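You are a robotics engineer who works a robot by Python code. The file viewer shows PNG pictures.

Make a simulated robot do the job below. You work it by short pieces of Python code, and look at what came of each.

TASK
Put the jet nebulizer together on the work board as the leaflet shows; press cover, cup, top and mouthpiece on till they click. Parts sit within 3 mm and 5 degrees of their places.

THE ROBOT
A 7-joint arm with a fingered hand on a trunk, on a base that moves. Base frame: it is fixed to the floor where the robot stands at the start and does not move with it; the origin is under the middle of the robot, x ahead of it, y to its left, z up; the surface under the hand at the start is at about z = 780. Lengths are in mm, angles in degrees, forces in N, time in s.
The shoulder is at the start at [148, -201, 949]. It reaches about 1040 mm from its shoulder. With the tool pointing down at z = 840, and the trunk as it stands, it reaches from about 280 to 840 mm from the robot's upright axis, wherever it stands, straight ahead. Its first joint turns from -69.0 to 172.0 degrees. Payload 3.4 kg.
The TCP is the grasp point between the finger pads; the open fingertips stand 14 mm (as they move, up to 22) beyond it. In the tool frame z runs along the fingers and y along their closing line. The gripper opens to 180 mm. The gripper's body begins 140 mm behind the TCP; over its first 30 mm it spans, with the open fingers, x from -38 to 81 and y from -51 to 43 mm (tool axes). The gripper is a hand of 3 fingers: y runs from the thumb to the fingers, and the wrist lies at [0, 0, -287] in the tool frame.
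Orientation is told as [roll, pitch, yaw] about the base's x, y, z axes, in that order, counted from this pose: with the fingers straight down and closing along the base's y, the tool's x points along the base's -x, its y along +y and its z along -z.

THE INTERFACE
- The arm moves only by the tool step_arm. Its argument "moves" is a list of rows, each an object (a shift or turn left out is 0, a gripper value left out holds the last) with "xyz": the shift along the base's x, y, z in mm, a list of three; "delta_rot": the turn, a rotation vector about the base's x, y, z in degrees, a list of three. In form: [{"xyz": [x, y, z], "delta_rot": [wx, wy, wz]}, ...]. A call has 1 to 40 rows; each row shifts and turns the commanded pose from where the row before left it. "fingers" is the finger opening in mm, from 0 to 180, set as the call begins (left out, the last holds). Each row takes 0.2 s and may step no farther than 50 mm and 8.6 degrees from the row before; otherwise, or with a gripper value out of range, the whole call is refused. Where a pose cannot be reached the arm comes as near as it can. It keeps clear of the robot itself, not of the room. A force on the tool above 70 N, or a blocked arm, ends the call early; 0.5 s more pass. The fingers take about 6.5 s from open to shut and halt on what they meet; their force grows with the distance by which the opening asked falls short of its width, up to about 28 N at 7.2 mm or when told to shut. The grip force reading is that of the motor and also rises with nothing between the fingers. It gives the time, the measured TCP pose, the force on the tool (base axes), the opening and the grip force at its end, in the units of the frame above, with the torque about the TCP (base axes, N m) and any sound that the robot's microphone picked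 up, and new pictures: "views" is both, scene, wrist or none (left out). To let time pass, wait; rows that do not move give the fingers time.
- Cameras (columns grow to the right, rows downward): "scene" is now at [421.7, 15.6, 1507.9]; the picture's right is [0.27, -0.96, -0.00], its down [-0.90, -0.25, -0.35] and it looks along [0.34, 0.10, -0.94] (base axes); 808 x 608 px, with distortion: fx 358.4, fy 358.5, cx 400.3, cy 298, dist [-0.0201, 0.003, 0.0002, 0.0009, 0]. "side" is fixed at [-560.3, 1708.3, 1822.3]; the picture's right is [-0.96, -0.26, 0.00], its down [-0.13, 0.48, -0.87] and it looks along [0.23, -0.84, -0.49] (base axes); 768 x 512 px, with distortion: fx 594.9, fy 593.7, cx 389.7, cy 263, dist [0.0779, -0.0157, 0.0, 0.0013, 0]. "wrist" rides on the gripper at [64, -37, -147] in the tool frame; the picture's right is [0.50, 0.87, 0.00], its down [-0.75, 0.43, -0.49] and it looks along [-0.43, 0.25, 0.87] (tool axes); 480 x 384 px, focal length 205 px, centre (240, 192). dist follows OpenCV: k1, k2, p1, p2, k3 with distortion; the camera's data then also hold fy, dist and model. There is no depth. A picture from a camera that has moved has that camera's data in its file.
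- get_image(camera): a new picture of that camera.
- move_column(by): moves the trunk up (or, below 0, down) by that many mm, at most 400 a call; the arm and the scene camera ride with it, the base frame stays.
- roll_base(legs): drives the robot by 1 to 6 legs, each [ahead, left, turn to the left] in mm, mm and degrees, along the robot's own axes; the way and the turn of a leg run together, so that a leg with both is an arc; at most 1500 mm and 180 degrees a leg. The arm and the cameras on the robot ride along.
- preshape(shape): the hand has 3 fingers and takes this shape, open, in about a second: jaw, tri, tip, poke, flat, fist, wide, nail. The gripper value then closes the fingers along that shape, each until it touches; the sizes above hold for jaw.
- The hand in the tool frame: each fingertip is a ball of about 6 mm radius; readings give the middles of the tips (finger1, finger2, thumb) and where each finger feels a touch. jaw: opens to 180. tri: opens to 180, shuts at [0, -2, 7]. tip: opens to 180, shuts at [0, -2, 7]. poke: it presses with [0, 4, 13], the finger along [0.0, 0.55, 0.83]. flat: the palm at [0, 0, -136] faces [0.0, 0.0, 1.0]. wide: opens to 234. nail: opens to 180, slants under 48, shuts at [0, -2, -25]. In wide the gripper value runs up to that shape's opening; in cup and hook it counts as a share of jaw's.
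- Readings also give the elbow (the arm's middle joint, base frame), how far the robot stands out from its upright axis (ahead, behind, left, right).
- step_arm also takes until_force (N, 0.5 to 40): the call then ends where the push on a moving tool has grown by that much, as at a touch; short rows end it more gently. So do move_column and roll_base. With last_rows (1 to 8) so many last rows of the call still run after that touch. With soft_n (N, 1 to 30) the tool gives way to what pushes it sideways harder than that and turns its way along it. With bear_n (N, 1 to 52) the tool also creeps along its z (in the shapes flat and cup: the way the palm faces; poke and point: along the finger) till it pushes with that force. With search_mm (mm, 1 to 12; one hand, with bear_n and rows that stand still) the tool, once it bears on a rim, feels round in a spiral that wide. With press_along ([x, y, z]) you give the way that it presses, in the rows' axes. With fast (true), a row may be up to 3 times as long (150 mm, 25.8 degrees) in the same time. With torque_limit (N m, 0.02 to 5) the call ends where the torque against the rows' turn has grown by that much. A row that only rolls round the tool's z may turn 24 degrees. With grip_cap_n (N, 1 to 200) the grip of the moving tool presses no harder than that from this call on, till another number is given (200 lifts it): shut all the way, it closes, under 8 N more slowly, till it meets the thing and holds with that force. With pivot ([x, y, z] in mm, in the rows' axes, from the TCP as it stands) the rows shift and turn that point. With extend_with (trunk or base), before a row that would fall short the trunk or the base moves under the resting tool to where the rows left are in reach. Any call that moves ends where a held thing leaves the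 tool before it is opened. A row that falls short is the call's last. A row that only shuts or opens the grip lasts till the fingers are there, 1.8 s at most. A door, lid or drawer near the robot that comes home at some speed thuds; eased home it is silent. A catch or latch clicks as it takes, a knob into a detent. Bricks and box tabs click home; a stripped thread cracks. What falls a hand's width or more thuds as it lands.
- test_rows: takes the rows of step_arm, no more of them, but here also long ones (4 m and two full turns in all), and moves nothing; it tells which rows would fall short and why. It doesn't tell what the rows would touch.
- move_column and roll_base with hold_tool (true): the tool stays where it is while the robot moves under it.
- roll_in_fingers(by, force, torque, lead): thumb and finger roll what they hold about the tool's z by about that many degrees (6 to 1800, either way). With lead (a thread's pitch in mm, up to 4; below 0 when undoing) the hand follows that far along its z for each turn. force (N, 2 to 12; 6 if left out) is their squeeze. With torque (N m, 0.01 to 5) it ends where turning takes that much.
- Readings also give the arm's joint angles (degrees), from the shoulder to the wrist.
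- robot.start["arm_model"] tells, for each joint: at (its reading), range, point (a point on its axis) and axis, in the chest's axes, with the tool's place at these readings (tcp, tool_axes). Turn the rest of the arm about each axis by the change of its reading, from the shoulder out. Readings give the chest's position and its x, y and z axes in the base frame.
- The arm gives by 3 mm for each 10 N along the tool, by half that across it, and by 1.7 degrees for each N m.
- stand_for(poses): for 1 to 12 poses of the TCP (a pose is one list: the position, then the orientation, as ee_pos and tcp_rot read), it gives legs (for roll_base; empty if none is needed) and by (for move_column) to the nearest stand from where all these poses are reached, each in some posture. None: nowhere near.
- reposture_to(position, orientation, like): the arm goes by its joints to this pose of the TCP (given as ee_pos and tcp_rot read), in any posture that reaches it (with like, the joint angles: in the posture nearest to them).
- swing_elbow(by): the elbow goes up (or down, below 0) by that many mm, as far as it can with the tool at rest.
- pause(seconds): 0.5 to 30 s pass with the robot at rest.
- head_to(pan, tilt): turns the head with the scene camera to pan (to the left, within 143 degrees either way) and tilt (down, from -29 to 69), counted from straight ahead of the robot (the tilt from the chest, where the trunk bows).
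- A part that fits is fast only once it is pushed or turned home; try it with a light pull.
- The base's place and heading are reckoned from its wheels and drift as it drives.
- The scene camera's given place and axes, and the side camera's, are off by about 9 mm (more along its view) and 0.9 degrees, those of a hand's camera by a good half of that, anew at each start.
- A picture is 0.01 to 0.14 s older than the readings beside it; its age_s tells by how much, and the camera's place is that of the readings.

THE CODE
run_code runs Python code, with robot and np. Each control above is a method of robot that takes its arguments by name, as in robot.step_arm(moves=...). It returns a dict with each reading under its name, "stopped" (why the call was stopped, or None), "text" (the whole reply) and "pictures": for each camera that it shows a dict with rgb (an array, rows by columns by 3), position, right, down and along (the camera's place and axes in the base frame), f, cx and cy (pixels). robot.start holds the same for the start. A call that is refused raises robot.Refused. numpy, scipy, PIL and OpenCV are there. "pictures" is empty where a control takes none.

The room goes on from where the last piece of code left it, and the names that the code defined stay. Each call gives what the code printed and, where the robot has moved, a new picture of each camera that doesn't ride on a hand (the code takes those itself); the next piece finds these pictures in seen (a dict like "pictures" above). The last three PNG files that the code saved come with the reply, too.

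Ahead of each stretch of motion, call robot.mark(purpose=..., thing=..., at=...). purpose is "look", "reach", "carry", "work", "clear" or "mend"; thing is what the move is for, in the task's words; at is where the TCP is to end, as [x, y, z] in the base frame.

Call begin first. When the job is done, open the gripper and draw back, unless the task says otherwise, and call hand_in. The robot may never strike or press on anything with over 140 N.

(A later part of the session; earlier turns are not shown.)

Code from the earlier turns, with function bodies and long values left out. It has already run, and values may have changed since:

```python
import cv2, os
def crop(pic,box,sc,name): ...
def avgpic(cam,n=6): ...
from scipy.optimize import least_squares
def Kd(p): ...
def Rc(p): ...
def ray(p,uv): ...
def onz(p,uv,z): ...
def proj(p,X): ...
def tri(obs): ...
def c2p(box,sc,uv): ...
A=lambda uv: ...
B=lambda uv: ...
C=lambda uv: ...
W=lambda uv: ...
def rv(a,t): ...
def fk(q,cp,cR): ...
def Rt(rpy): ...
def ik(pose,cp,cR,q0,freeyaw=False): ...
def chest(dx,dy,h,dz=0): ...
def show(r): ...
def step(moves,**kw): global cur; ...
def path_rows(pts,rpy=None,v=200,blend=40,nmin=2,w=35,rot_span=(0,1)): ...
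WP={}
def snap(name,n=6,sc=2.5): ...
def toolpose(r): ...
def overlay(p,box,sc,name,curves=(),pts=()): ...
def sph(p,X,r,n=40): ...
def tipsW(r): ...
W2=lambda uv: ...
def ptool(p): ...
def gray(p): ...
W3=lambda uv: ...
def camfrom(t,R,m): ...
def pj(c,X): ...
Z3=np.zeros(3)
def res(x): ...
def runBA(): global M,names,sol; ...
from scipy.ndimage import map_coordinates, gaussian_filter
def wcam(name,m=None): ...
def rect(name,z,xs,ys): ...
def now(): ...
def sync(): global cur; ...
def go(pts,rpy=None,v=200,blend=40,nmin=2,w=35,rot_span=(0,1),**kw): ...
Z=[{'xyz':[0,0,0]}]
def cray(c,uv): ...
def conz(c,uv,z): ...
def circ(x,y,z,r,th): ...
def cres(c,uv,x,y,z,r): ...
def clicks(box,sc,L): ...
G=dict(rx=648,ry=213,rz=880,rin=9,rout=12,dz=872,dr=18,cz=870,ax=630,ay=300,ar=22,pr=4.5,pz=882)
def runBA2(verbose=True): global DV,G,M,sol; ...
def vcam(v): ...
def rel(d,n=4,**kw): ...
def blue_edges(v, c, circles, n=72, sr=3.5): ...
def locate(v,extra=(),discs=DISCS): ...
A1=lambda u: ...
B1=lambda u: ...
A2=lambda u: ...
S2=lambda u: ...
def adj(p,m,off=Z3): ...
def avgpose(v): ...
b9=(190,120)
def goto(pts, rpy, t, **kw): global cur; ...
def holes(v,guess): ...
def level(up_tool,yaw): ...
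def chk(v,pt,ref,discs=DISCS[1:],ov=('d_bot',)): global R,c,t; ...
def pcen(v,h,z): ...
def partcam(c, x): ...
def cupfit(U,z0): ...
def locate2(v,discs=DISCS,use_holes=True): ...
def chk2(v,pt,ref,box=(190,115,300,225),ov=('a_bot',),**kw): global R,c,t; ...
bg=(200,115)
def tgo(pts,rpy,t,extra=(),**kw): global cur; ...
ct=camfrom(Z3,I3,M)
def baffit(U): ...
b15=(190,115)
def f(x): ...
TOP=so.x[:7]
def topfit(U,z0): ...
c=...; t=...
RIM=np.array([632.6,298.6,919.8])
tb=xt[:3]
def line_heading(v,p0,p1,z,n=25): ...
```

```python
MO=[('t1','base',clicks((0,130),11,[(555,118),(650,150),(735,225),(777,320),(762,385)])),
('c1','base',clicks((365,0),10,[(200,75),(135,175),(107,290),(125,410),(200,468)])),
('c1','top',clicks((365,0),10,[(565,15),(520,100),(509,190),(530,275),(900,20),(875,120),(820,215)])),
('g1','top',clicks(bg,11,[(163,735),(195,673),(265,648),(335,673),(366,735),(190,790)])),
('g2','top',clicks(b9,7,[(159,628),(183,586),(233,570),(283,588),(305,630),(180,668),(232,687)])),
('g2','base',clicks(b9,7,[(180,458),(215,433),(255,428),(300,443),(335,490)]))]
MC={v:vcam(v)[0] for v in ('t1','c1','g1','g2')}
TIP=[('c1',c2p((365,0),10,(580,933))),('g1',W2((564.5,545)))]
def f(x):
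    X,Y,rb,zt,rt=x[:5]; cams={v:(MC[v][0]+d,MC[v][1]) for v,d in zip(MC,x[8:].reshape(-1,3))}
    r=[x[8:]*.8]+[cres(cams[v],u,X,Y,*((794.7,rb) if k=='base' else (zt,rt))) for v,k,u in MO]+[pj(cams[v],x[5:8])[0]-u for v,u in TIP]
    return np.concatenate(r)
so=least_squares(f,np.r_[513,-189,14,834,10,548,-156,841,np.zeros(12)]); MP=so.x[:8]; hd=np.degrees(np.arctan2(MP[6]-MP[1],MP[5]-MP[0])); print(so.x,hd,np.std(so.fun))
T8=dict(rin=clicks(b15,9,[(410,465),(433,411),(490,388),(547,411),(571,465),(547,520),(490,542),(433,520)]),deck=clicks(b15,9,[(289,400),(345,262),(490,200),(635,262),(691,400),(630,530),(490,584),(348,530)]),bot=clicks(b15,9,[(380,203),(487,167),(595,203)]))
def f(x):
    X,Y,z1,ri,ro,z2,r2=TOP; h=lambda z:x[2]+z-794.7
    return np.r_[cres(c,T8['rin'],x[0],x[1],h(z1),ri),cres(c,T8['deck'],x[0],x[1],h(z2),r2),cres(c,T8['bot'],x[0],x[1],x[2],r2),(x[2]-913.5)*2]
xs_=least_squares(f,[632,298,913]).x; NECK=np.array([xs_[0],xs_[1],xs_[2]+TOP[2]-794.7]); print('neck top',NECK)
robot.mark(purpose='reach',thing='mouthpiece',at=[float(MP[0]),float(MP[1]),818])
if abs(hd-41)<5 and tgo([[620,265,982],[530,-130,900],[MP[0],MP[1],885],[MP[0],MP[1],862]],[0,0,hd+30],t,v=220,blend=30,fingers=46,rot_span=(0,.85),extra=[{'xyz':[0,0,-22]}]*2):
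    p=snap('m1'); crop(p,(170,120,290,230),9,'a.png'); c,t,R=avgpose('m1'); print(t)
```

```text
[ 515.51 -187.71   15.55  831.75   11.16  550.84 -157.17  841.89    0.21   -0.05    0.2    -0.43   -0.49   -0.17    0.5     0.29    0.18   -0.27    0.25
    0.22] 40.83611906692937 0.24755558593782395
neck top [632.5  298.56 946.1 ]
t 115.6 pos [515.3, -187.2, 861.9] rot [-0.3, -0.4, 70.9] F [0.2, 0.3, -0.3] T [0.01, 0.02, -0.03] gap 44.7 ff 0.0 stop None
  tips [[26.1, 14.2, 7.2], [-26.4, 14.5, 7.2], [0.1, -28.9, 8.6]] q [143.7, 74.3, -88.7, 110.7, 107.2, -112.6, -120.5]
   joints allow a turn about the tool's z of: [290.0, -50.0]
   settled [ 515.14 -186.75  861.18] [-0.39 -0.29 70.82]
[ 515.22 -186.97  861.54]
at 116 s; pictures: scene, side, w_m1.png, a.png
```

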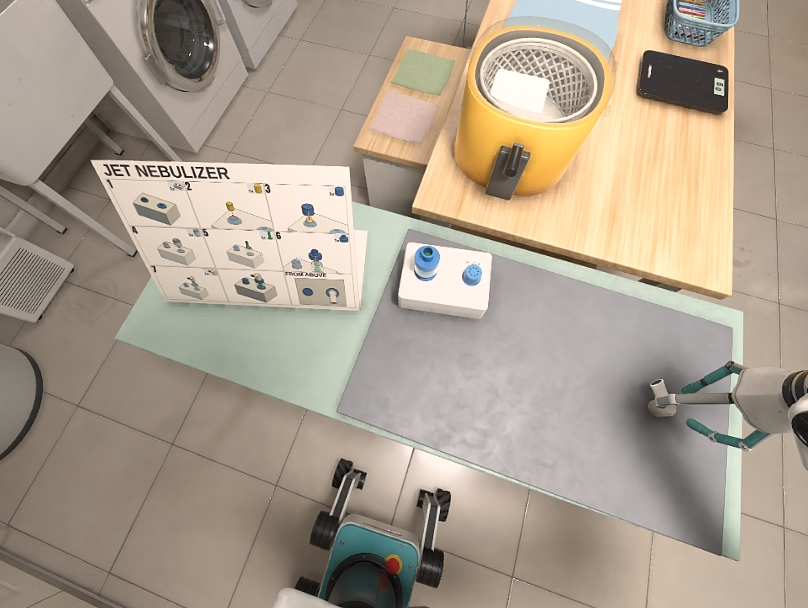

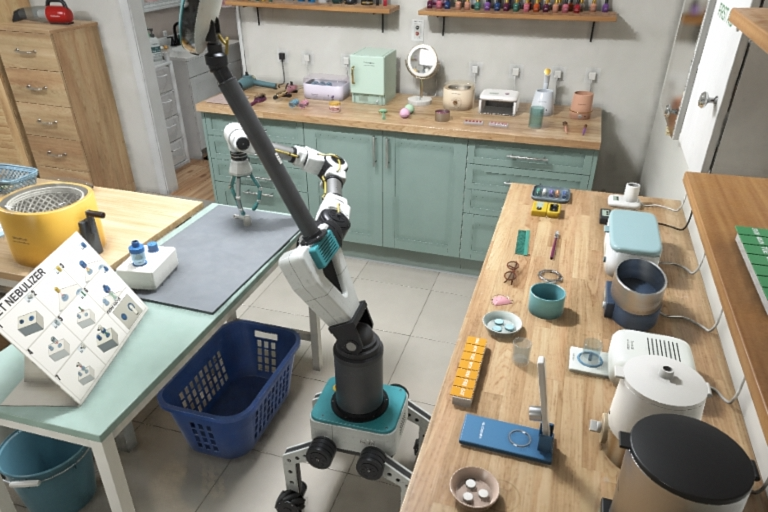

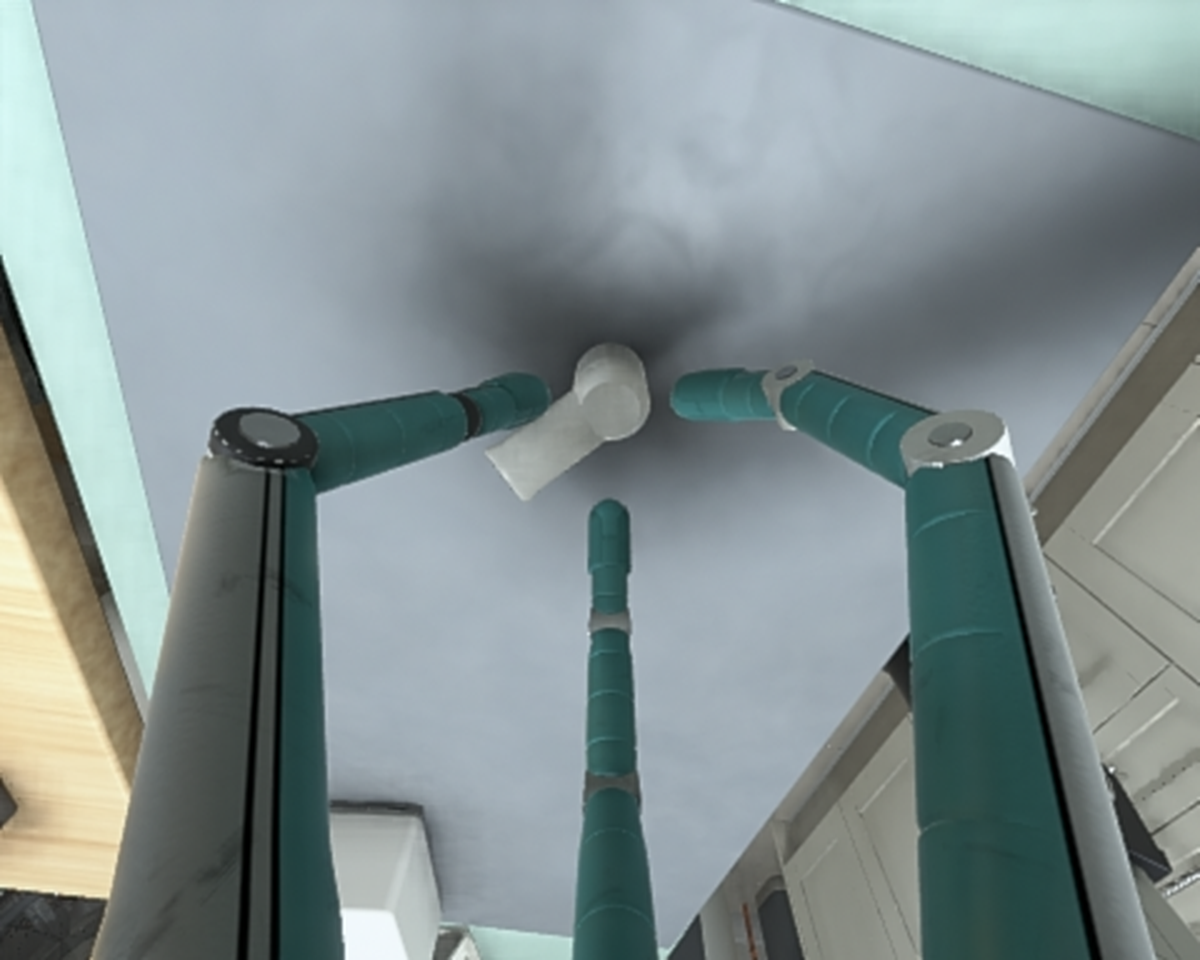

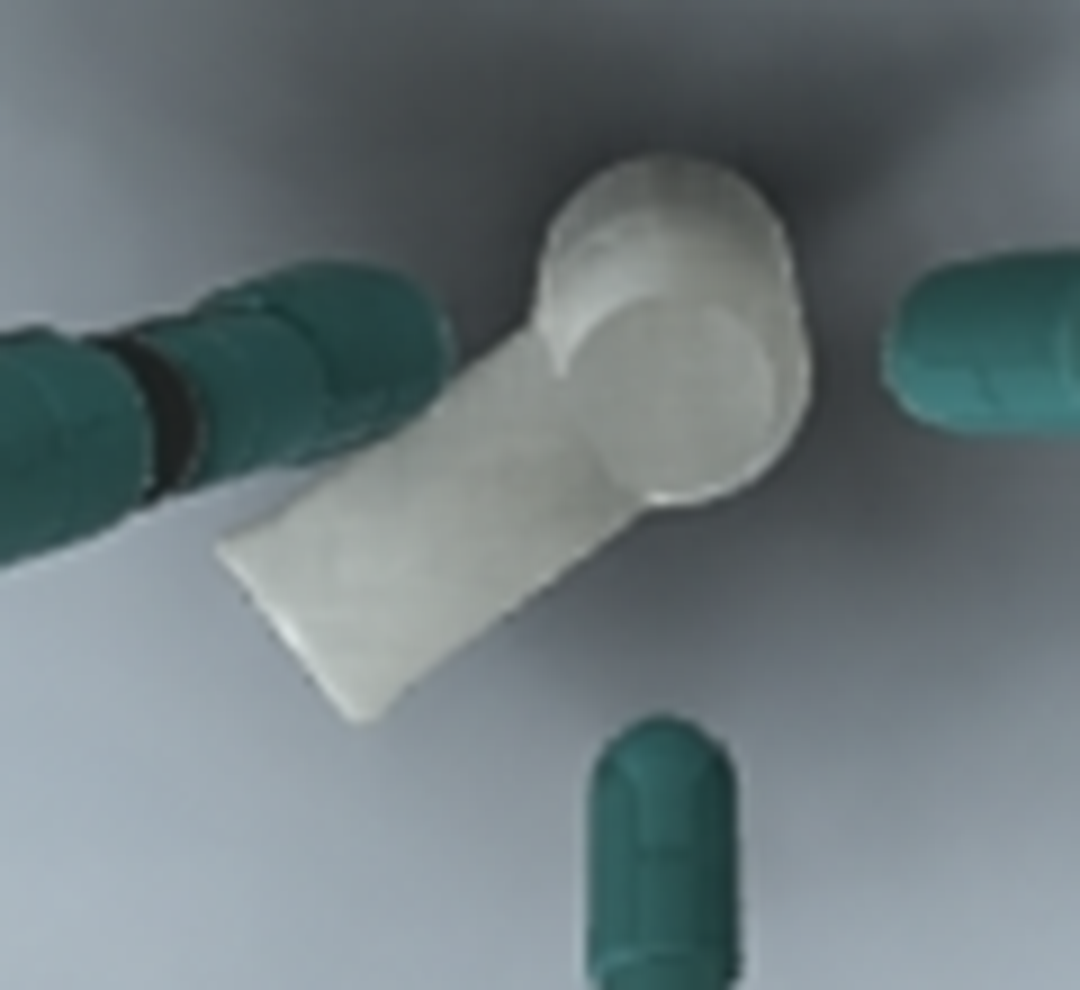

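```python
bm=(170,120)
M1=dict(top=clicks(bm,9,[(565,400),(595,327),(670,297),(745,327),(776,400),(745,470),(672,500)]),base=clicks(bm,9,[(550,235),(598,175),(668,153),(738,175),(783,238)]))
so=least_squares(lambda x:np.r_[cres(c,M1['top'],x[0],x[1],x[2],x[3]),cres(c,M1['base'],x[0],x[1],794.7,x[4]),(x[2]-MP[3])*.5,(x[4]-15.3)],[515,-187,832,11,15]); print(so.x); MP1=so.x
tipc=conz(c,clicks(bm,9,[(212,545),(364,728)]),MP[7]); d_=tipc.mean(0)[:2]-MP1[:2]; print(tipc,np.degrees(np.arctan2(d_[1],d_[0])))
if tgo([[MP1[0]+.3,MP1[1],848],[MP1[0]+.3,MP1[1],817]],[0,0,hd+30],t,v=60,blend=6):
    p=snap('m2'); os.remove('w_m2.png'); crop(p,(160,130,290,250),8,'a.png'); c,t,R=avgpose('m2'); print(t)
```

```text
[ 515.44 -188.31  832.17   10.99   15.25]
[[ 558.77 -168.    841.89]
 [ 541.11 -149.09  841.89]] 40.787559856159426
t 117.4 pos [517.0, -189.2, 819.0] rot [0.2, 0.1, 70.8] F [-0.9, 0.0, 0.3] T [0.01, 0.01, -0.01] gap 44.7 ff 0.2 stop None
  tips [[26.1, 14.2, 7.2], [-26.4, 14.5, 7.2], [0.1, -28.9, 8.6]] q [139.3, 76.3, -89.7, 113.5, 104.1, -108.5, -120.9]
   joints allow a turn about the tool's z of: [290.0, -50.0]
   settled [ 515.81 -189.38  818.91] [ 0.17  0.09 70.77]
[ 516.4  -189.29  818.96]
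at 117 s; pictures: scene, side, a.png
```

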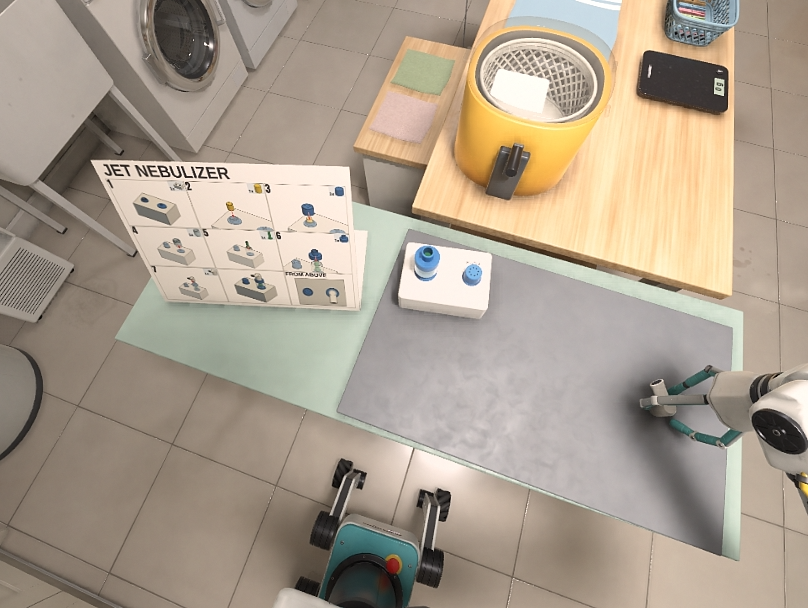

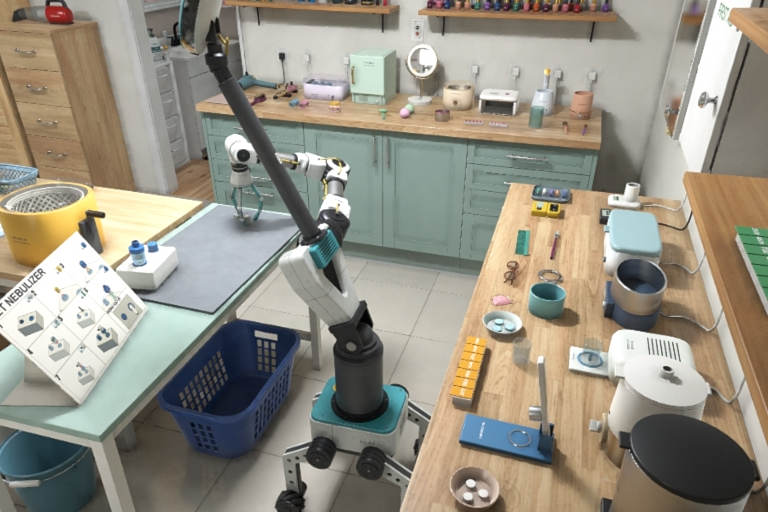

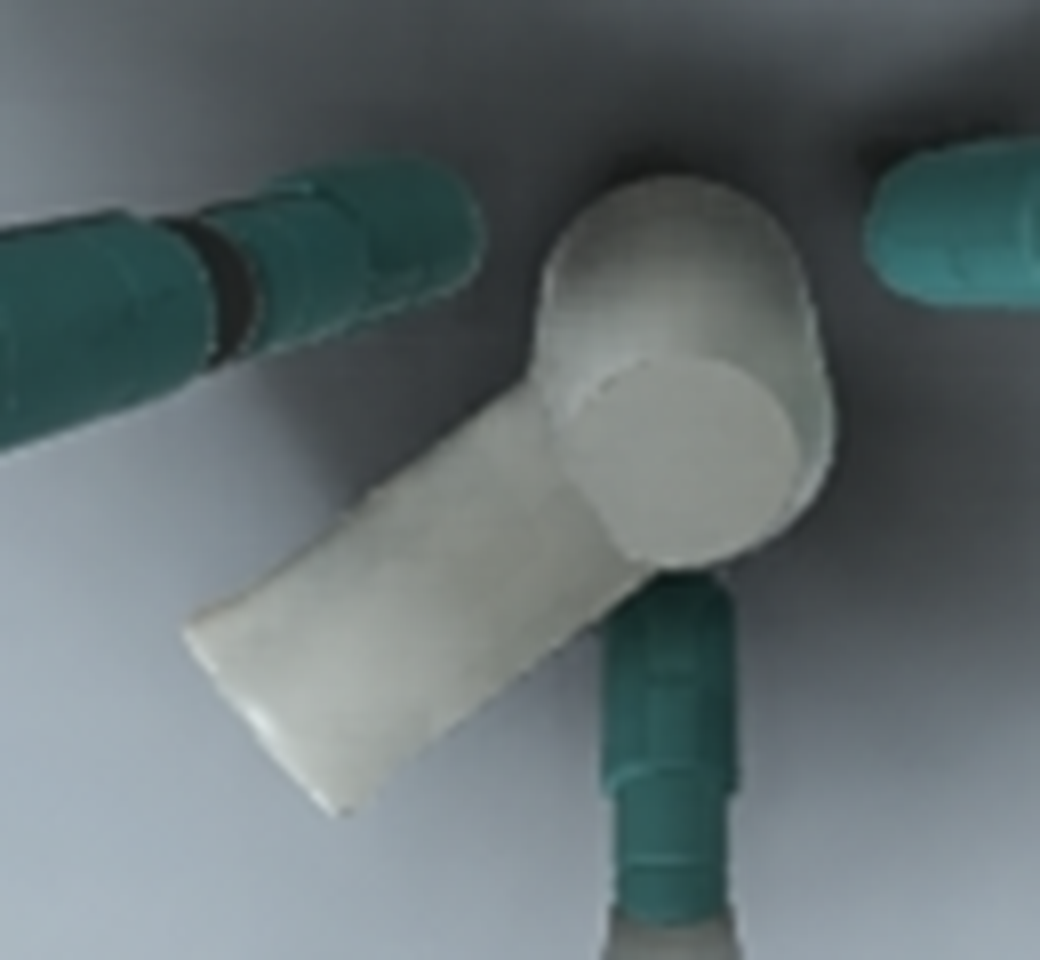

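```python
r=step(Z*5,fingers=0,grip_cap_n=14)
p=snap('m3'); os.remove('w_m3.png'); crop(p,(160,130,290,250),8,'a.png'); c,t,R=avgpose('m3'); print(t)
```

```text
t 119.3 pos [517.1, -189.1, 819.0] rot [0.1, 0.1, 70.8] F [-0.2, -0.2, -1.1] T [0.0, -0.01, -0.04] gap 24.3 ff 10.1 stop None
  tips [[17.9, 9.7, 6.8], [-17.2, 9.9, 7.5], [-0.3, -15.7, 7.2]] q [139.3, 76.3, -89.7, 113.5, 104.1, -108.5, -120.9]
   mean force: [0.02, 0.06, -0.08] | touch: [[13.8, 8.8, 7.6], [-13.4, 8.5, 6.7], [-0.2, -11.6, 7.6]] | joints allow a turn about the tool's z of: [290.0, -50.0]
[ 516.47 -189.17  818.96]
at 119 s; pictures: scene, side, a.png
```

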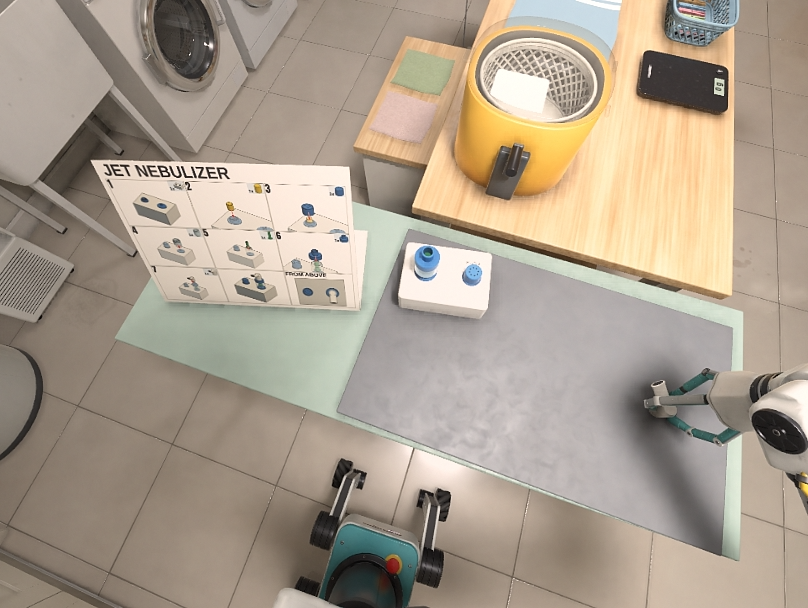

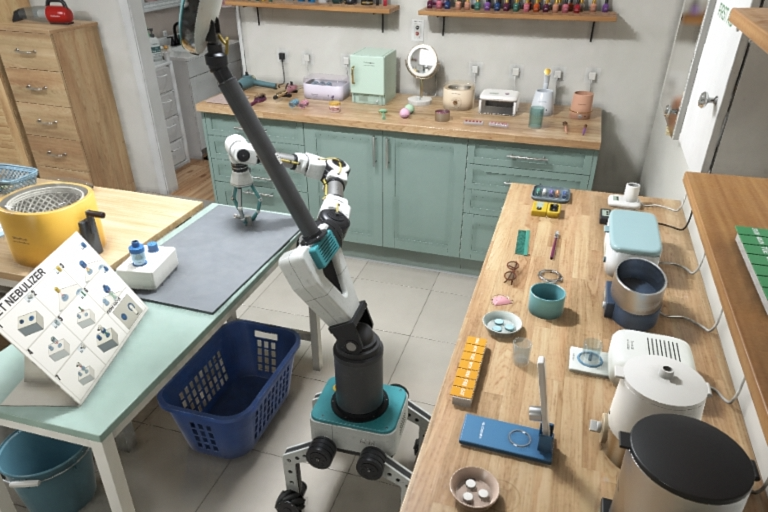

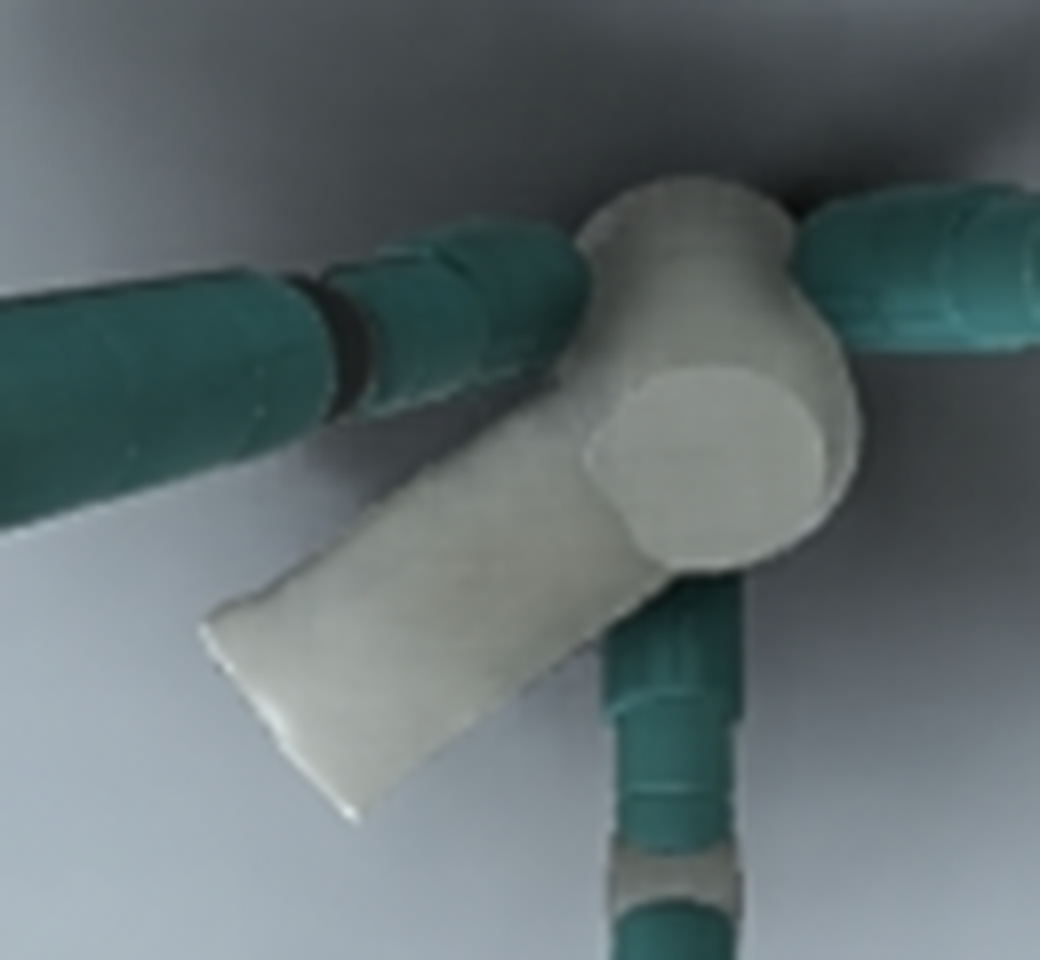

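```python
robot.mark(purpose='carry',thing='mouthpiece',at=[633.5,297,953])
if tgo([[516.5,-189,880],[535,-90,915],[615,225,992],[634,297,992],[634,297,978]],[0,0,37.4],t,v=190,blend=30,rot_span=(.1,.85)):
    p=snap('m4'); crop(p,(160,110,290,250),8,'a.png'); locate2('m4'); c,t,R=vcam('m4'); print(t)
```

```text
t 123.8 pos [633.9, 298.7, 978.7] rot [0.0, -0.1, 37.8] F [0.5, 0.5, -0.2] T [0.01, 0.03, 0.01] gap 23.9 ff 10.1 stop None
  tips [[16.8, 11.0, 7.2], [-17.2, 9.9, 7.5], [-0.3, -15.7, 7.2]] q [149.9, 6.6, -89.3, 67.1, 119.3, -106.2, -62.5]
   touch: [[13.8, 8.7, 7.0], [-13.1, 8.1, 7.0], [0.6, -12.6, 7.2]] | joints allow a turn about the tool's z of: [250.0, -110.0]
   settled [634.31 298.45 979.2 ] [ 0.02  0.01 37.82]
m4 tcp [633.38 298.66 978.94] d [-0.92  0.21 -0.26  0.01  0.02 -0.02] [('d_bot', 26), ('a_bot', 2)] rms 0.13918190383615514
[633.38 298.66 978.94]
at 124 s; pictures: scene, side, w_m4.png, a.png
```

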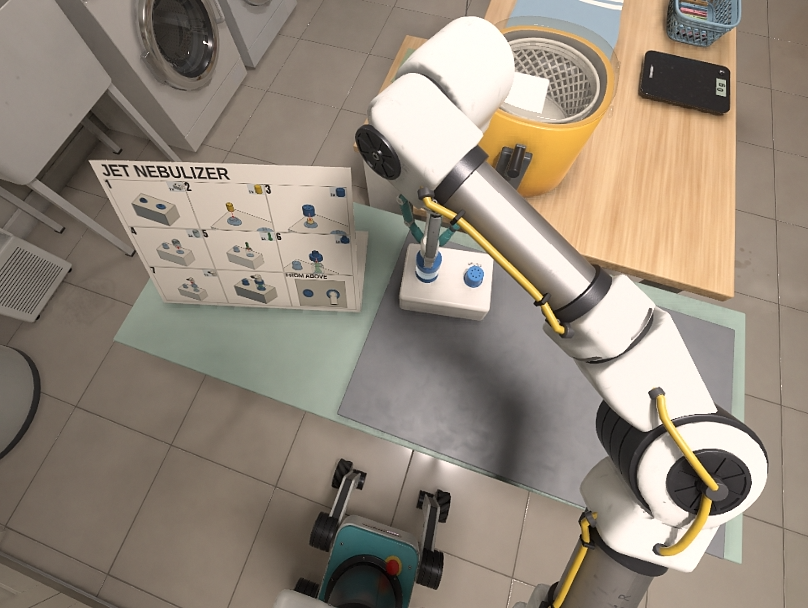

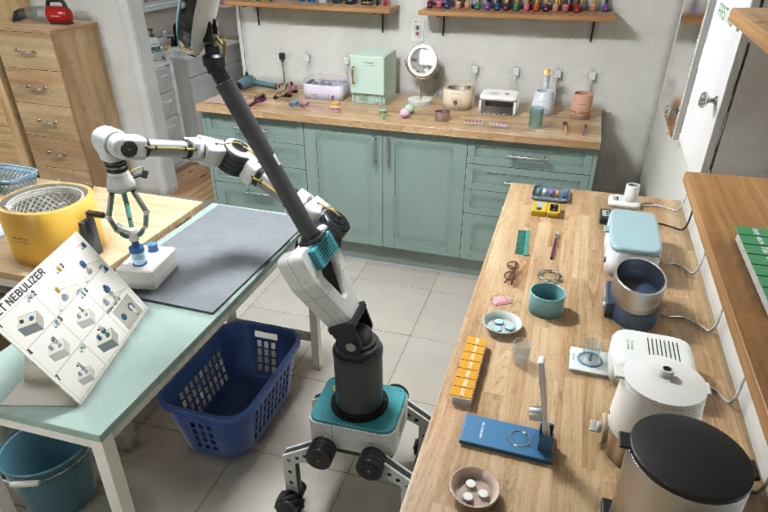

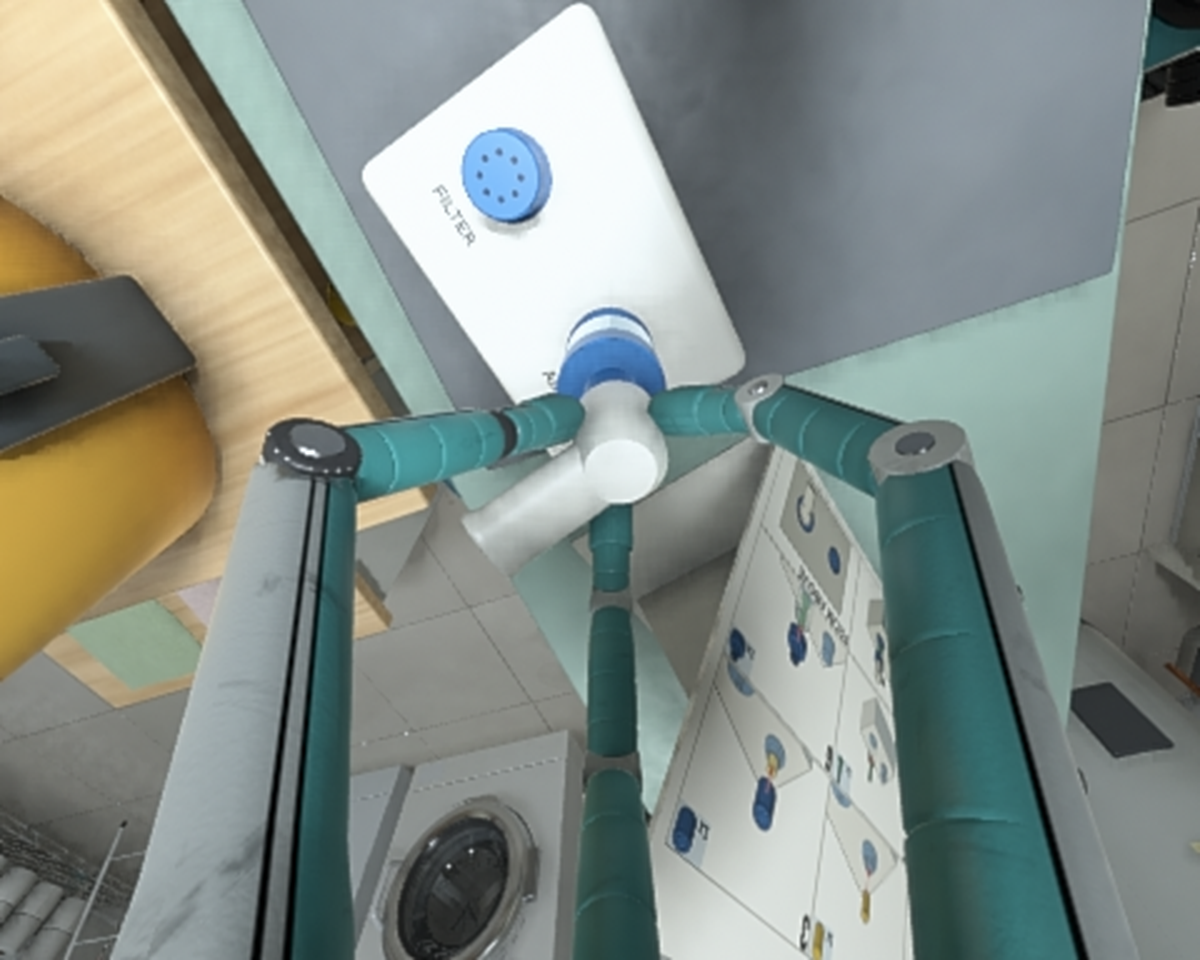

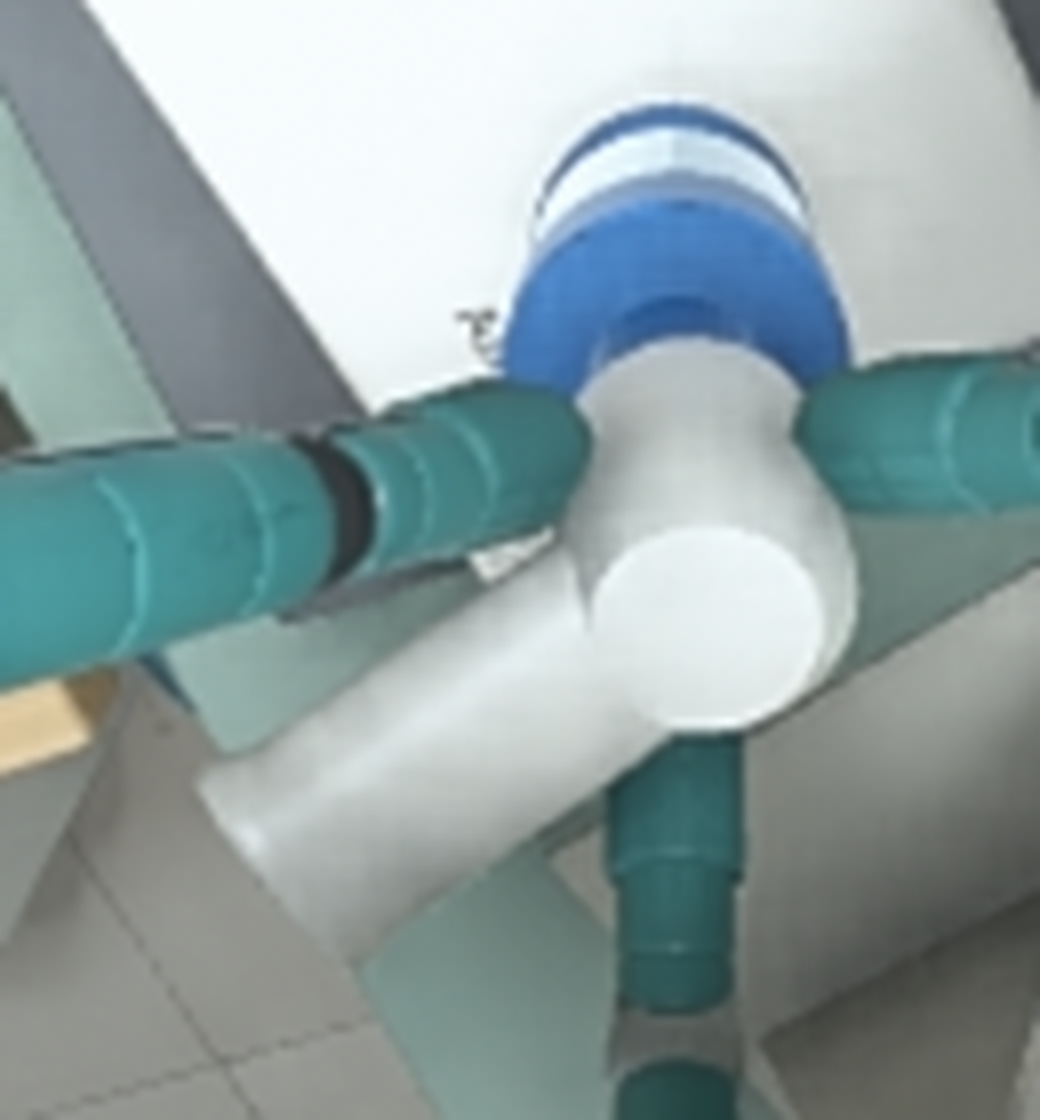

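```python
b2=(160,130); b4=(160,110)
M2=dict(top=clicks(b2,8,[(561,455),(595,388),(680,355),(765,388),(801,462),(765,538),(680,570)]),base=clicks(b2,8,[(548,260),(595,200),(675,173),(752,200),(800,262)]),tip=clicks(b2,8,[(180,630),(343,820)]))
M4=dict(top=clicks(b4,8,[(588,625),(621,557),(706,525),(790,557),(825,630),(789,703),(705,734)]),base=clicks(b4,8,[(577,400),(620,357),(692,335),(760,357),(803,398)]),tip=clicks(b2,8,[(197,626),(356,825)]))
Hm=MP1[2]-794.7
def mpfit(U,z0):
    def f(x):
        c,_=partcam(ct,x); return np.r_[cres(c,U['top'],0,0,-Hm,MP1[3]),cres(c,U['base'],0,0,0,MP1[4]),(x[2]-z0)*3]
    x=least_squares(f,[0,0,z0,0,0]).x; c,Rp=partcam(ct,x); tp=conz(c,U['tip'],-(MP[7]-794.7)).mean(0); tp[2]=0; return x,Rp@tp/np.linalg.norm(tp)
xf,df=mpfit(M2,24.3); d=vcam('m2')[2]@df; print('free',xf,np.degrees(np.arctan2(d[1],d[0])))
xm,dm=mpfit(M4,24.3); d=R@dm; print('held',xm,np.degrees(np.arctan2(d[1],d[0])))
dk=clicks(b4,8,[(502,360),(530,275),(600,213),(675,197),(750,213),(820,272),(850,355)]); nb_=clicks(b4,8,[(612,328),(640,304),(676,296),(712,304),(738,325)])
print('neck from this view',least_squares(lambda x:np.r_[cres(c,dk,x[0],x[1],NECK[2]-18.1,22.5),cres(c,nb_,x[0],x[1],NECK[2]-18.1,10.94)],[632,298]).x,NECK)
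mb=xm[:3]; Rn,rpy=level(partcam(ct,xm)[1]@[0,0,-1],37.4); d=Rn@dm; yaw=37.4+7.4-np.degrees(np.arctan2(d[1],d[0])); Rn,rpy=level(partcam(ct,xm)[1]@[0,0,-1],yaw)
tgt=NECK+[0,0,2.5]-Rn@mb; print(rpy,tgt,t+R@mb-NECK)
```

```text
free [-0.13  0.21 24.27  0.55 -0.28] 40.87596636157395
held [ 0.61  1.87 24.28  1.75  0.15] 6.196642042810226
neck from this view [632.6  298.47] [632.5  298.56 946.1 ]
[1.7519489663947736, -0.147971954069495, 39.00899350468402] [634.57 296.87 972.81] [-0.76  1.22  8.56]
at 124 s; pictures: none, as the robot has not moved
```

```python
tgt[:2]=t[:2]+(tgt[:2]-t[:2])*0.75
goto([tgt],rpy,t,v=12)
e=chk2('m5',mb,NECK); d=R@dm; print('heading',np.degrees(np.arctan2(d[1],d[0])))
```

```text
t 125.0 pos [634.4, 297.4, 971.4] rot [1.7, -0.2, 38.7] F [0.0, -0.1, 0.1] T [-0.01, 0.01, -0.04] gap 24.1 ff 10.1 stop None
  tips [[16.4, 10.5, 7.6], [-16.5, 9.7, 6.5], [-0.3, -15.7, 7.2]] q [148.8, 7.7, -88.7, 68.1, 119.6, -105.4, -63.1]
   touch: [[14.2, 8.9, 6.9], [-12.5, 8.2, 7.6], [0.1, -12.1, 7.1]] | joints allow a turn about the tool's z of: [250.0, -110.0]
   settled [633.07 296.76 972.48] [ 1.59 -0.18 38.82]
m5 tcp [633.03 297.86 971.85] d [-0.04  1.1  -0.63  0.02  0.01 -0.01] [('d_bot', 24), ('a_bot', 7)] rms 0.11254035129550129
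part - ref [-1.48  0.95  1.53]
heading 7.20575696549645
at 125 s; pictures: scene, side, a.png
```

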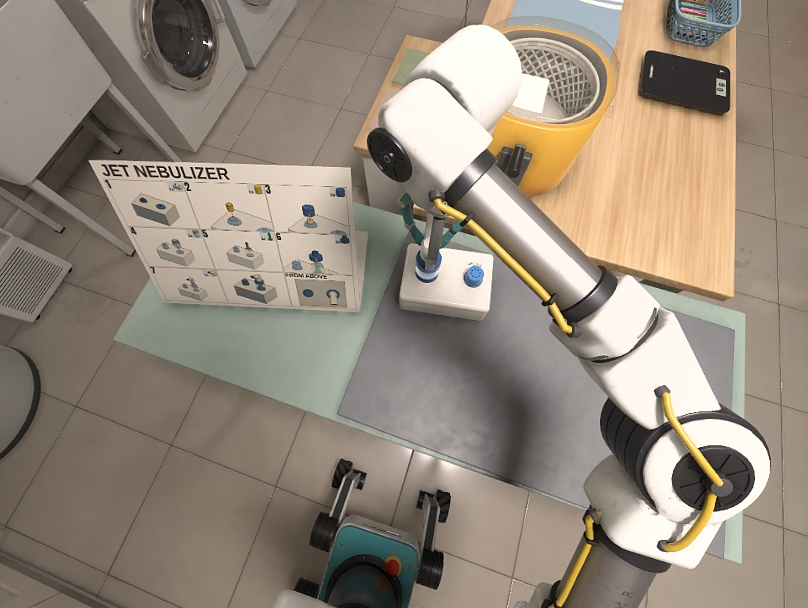

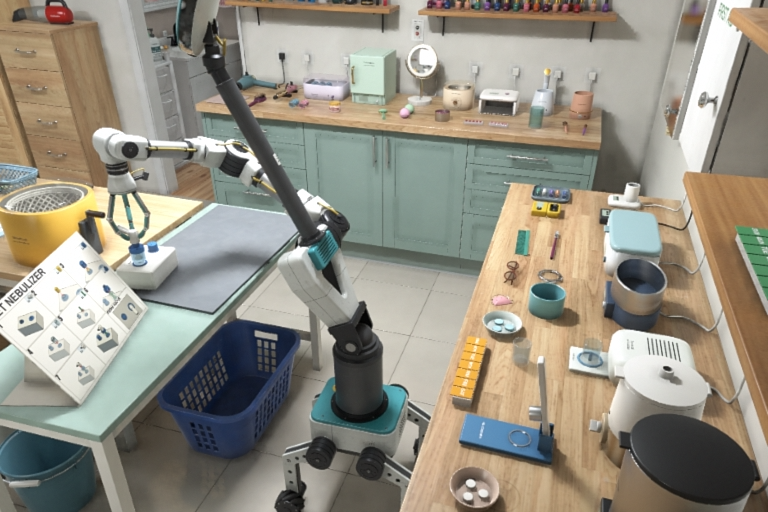

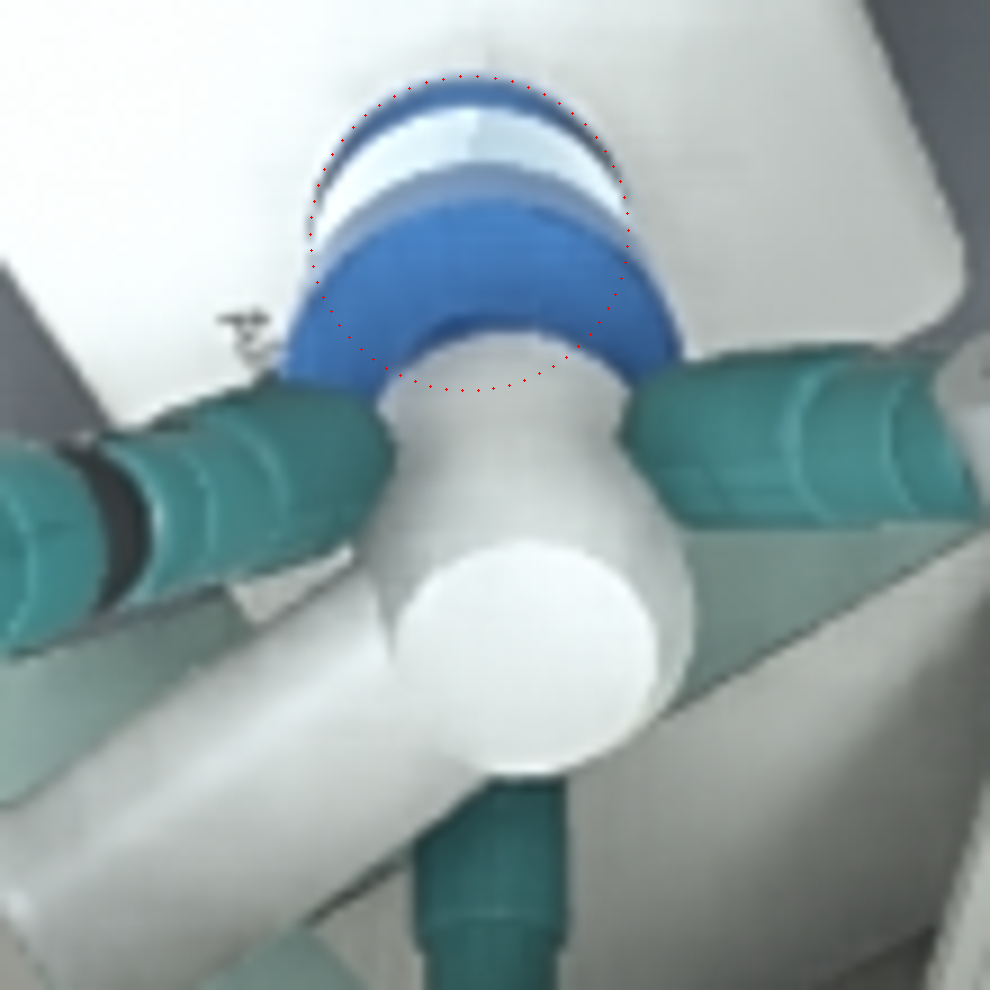

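```python
step([{'xyz':[0.8,-0.45,0]},{'xyz':[0.5,-0.3,-0.2]},{'xyz':[0,0,-0.6]}]+[{'xyz':[0,0,-1.2]}]*5,until_force=3)
e=chk2('m6',mb,NECK); d=R@dm; print('heading',np.degrees(np.arctan2(d[1],d[0])))
```

```text
t 127.2 pos [635.6, 296.2, 966.5] rot [1.8, -0.2, 38.7] F [-1.1, -1.0, 2.8] T [-0.01, 0.03, 0.0] gap 24.7 ff 13.5 stop None
  tips [[16.4, 10.5, 7.6], [-16.5, 9.7, 6.5], [-0.3, -15.7, 7.2]] q [148.2, 8.0, -88.7, 68.5, 119.1, -105.1, -63.2]
   touch: [[13.4, 9.2, 7.0], [-12.7, 9.3, 7.1], [0.6, -12.8, 6.7]] | joints allow a turn about the tool's z of: [260.0, -110.0]
m6 tcp [635.34 296.4  966.54] d [-0.73  0.48 -0.23  0.01  0.01 -0.01] [('d_bot', 24), ('a_bot', 10)] rms 0.11672186579204522
part - ref [ 0.82 -0.47 -3.78]
heading 7.166584861151192
at 127 s; pictures: scene, side, a.png
```

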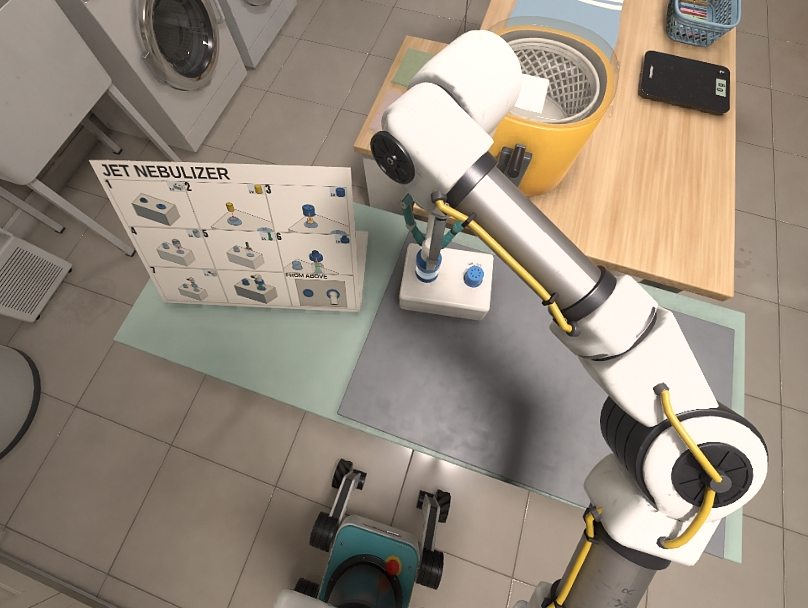

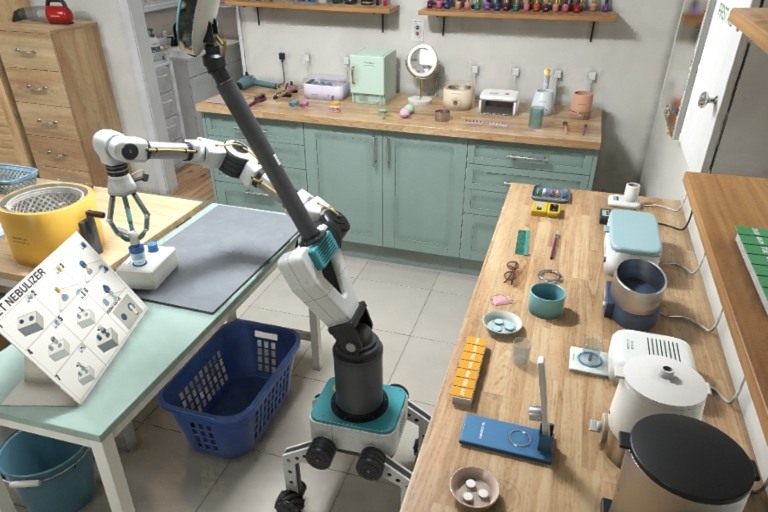

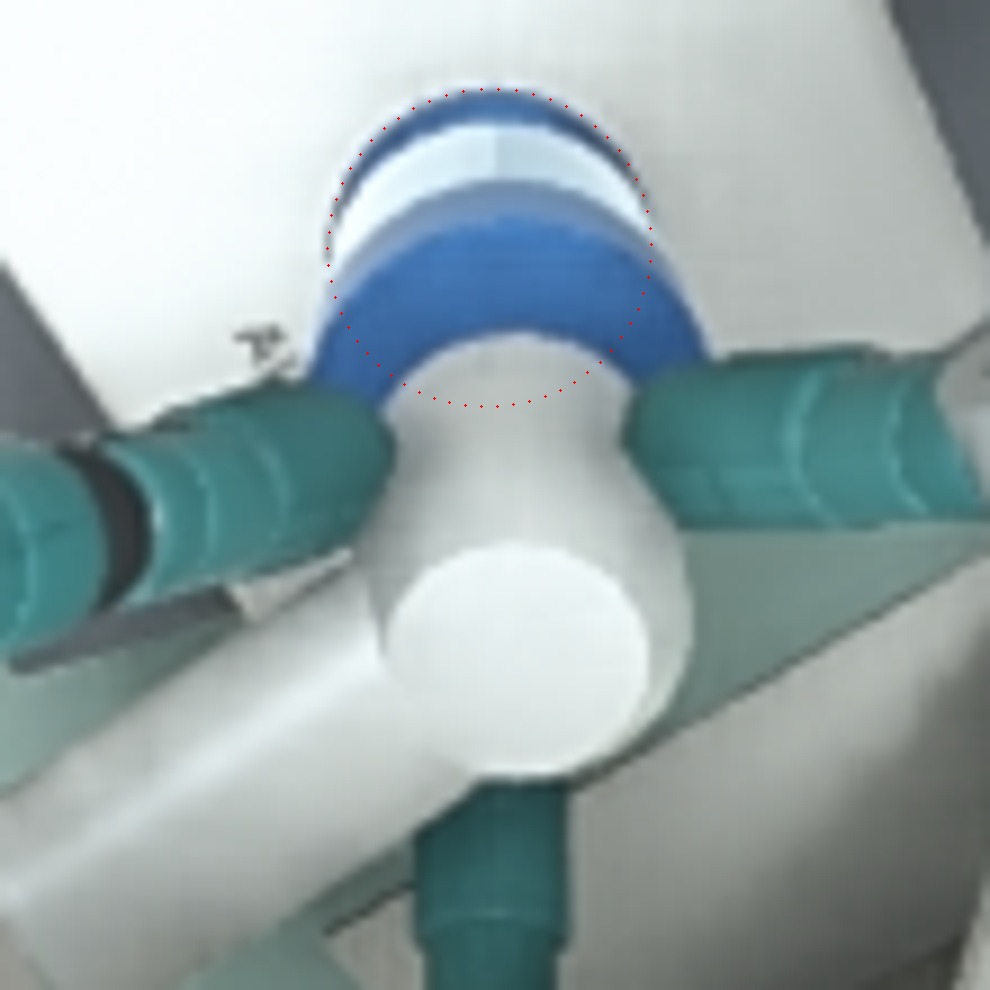

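```python
step([{'xyz':[-0.4,0.05,0]},{'xyz':[-0.1,0,-0.3]}]+[{'xyz':[0,0,-1.3]}]*11,until_force=4)
e=chk2('m7',mb,NECK); d=R@dm; print('heading',np.degrees(np.arctan2(d[1],d[0])))
```

```text
t 129.6 pos [634.6, 296.5, 960.7] rot [1.7, -0.3, 38.7] F [0.3, 0.0, 1.7] T [-0.04, -0.05, 0.01] gap 23.6 ff 14.3 stop stopped in row 9: the force on the tool changed by as much as was asked; the commanded pose now lies on the row's line, as far along as the tool got
  tips [[16.4, 10.5, 7.6], [-16.5, 9.7, 6.5], [-0.3, -15.6, 7.1]] q [147.7, 8.6, -88.6, 70.1, 118.7, -104.5, -62.3]
   touch: [[14.2, 9.0, 8.0], [-12.9, 8.5, 6.7], [-0.4, -12.1, 7.1]] | joints allow a turn about the tool's z of: [250.0, -110.0] | stopped in row 9: the force on the tool changed by as much as was asked; the commanded pose now lies on the row's line, as far along as the tool got
m7 tcp [634.05 296.57 960.12] d [-0.36  1.49 -0.07  0.01  0.01  0.  ] [('d_bot', 24), ('a_bot', 12)] rms 0.19046580742735533
part - ref [ -0.39  -0.35 -10.21]
heading 7.096266501058843
at 130 s; pictures: scene, side, a.png
```

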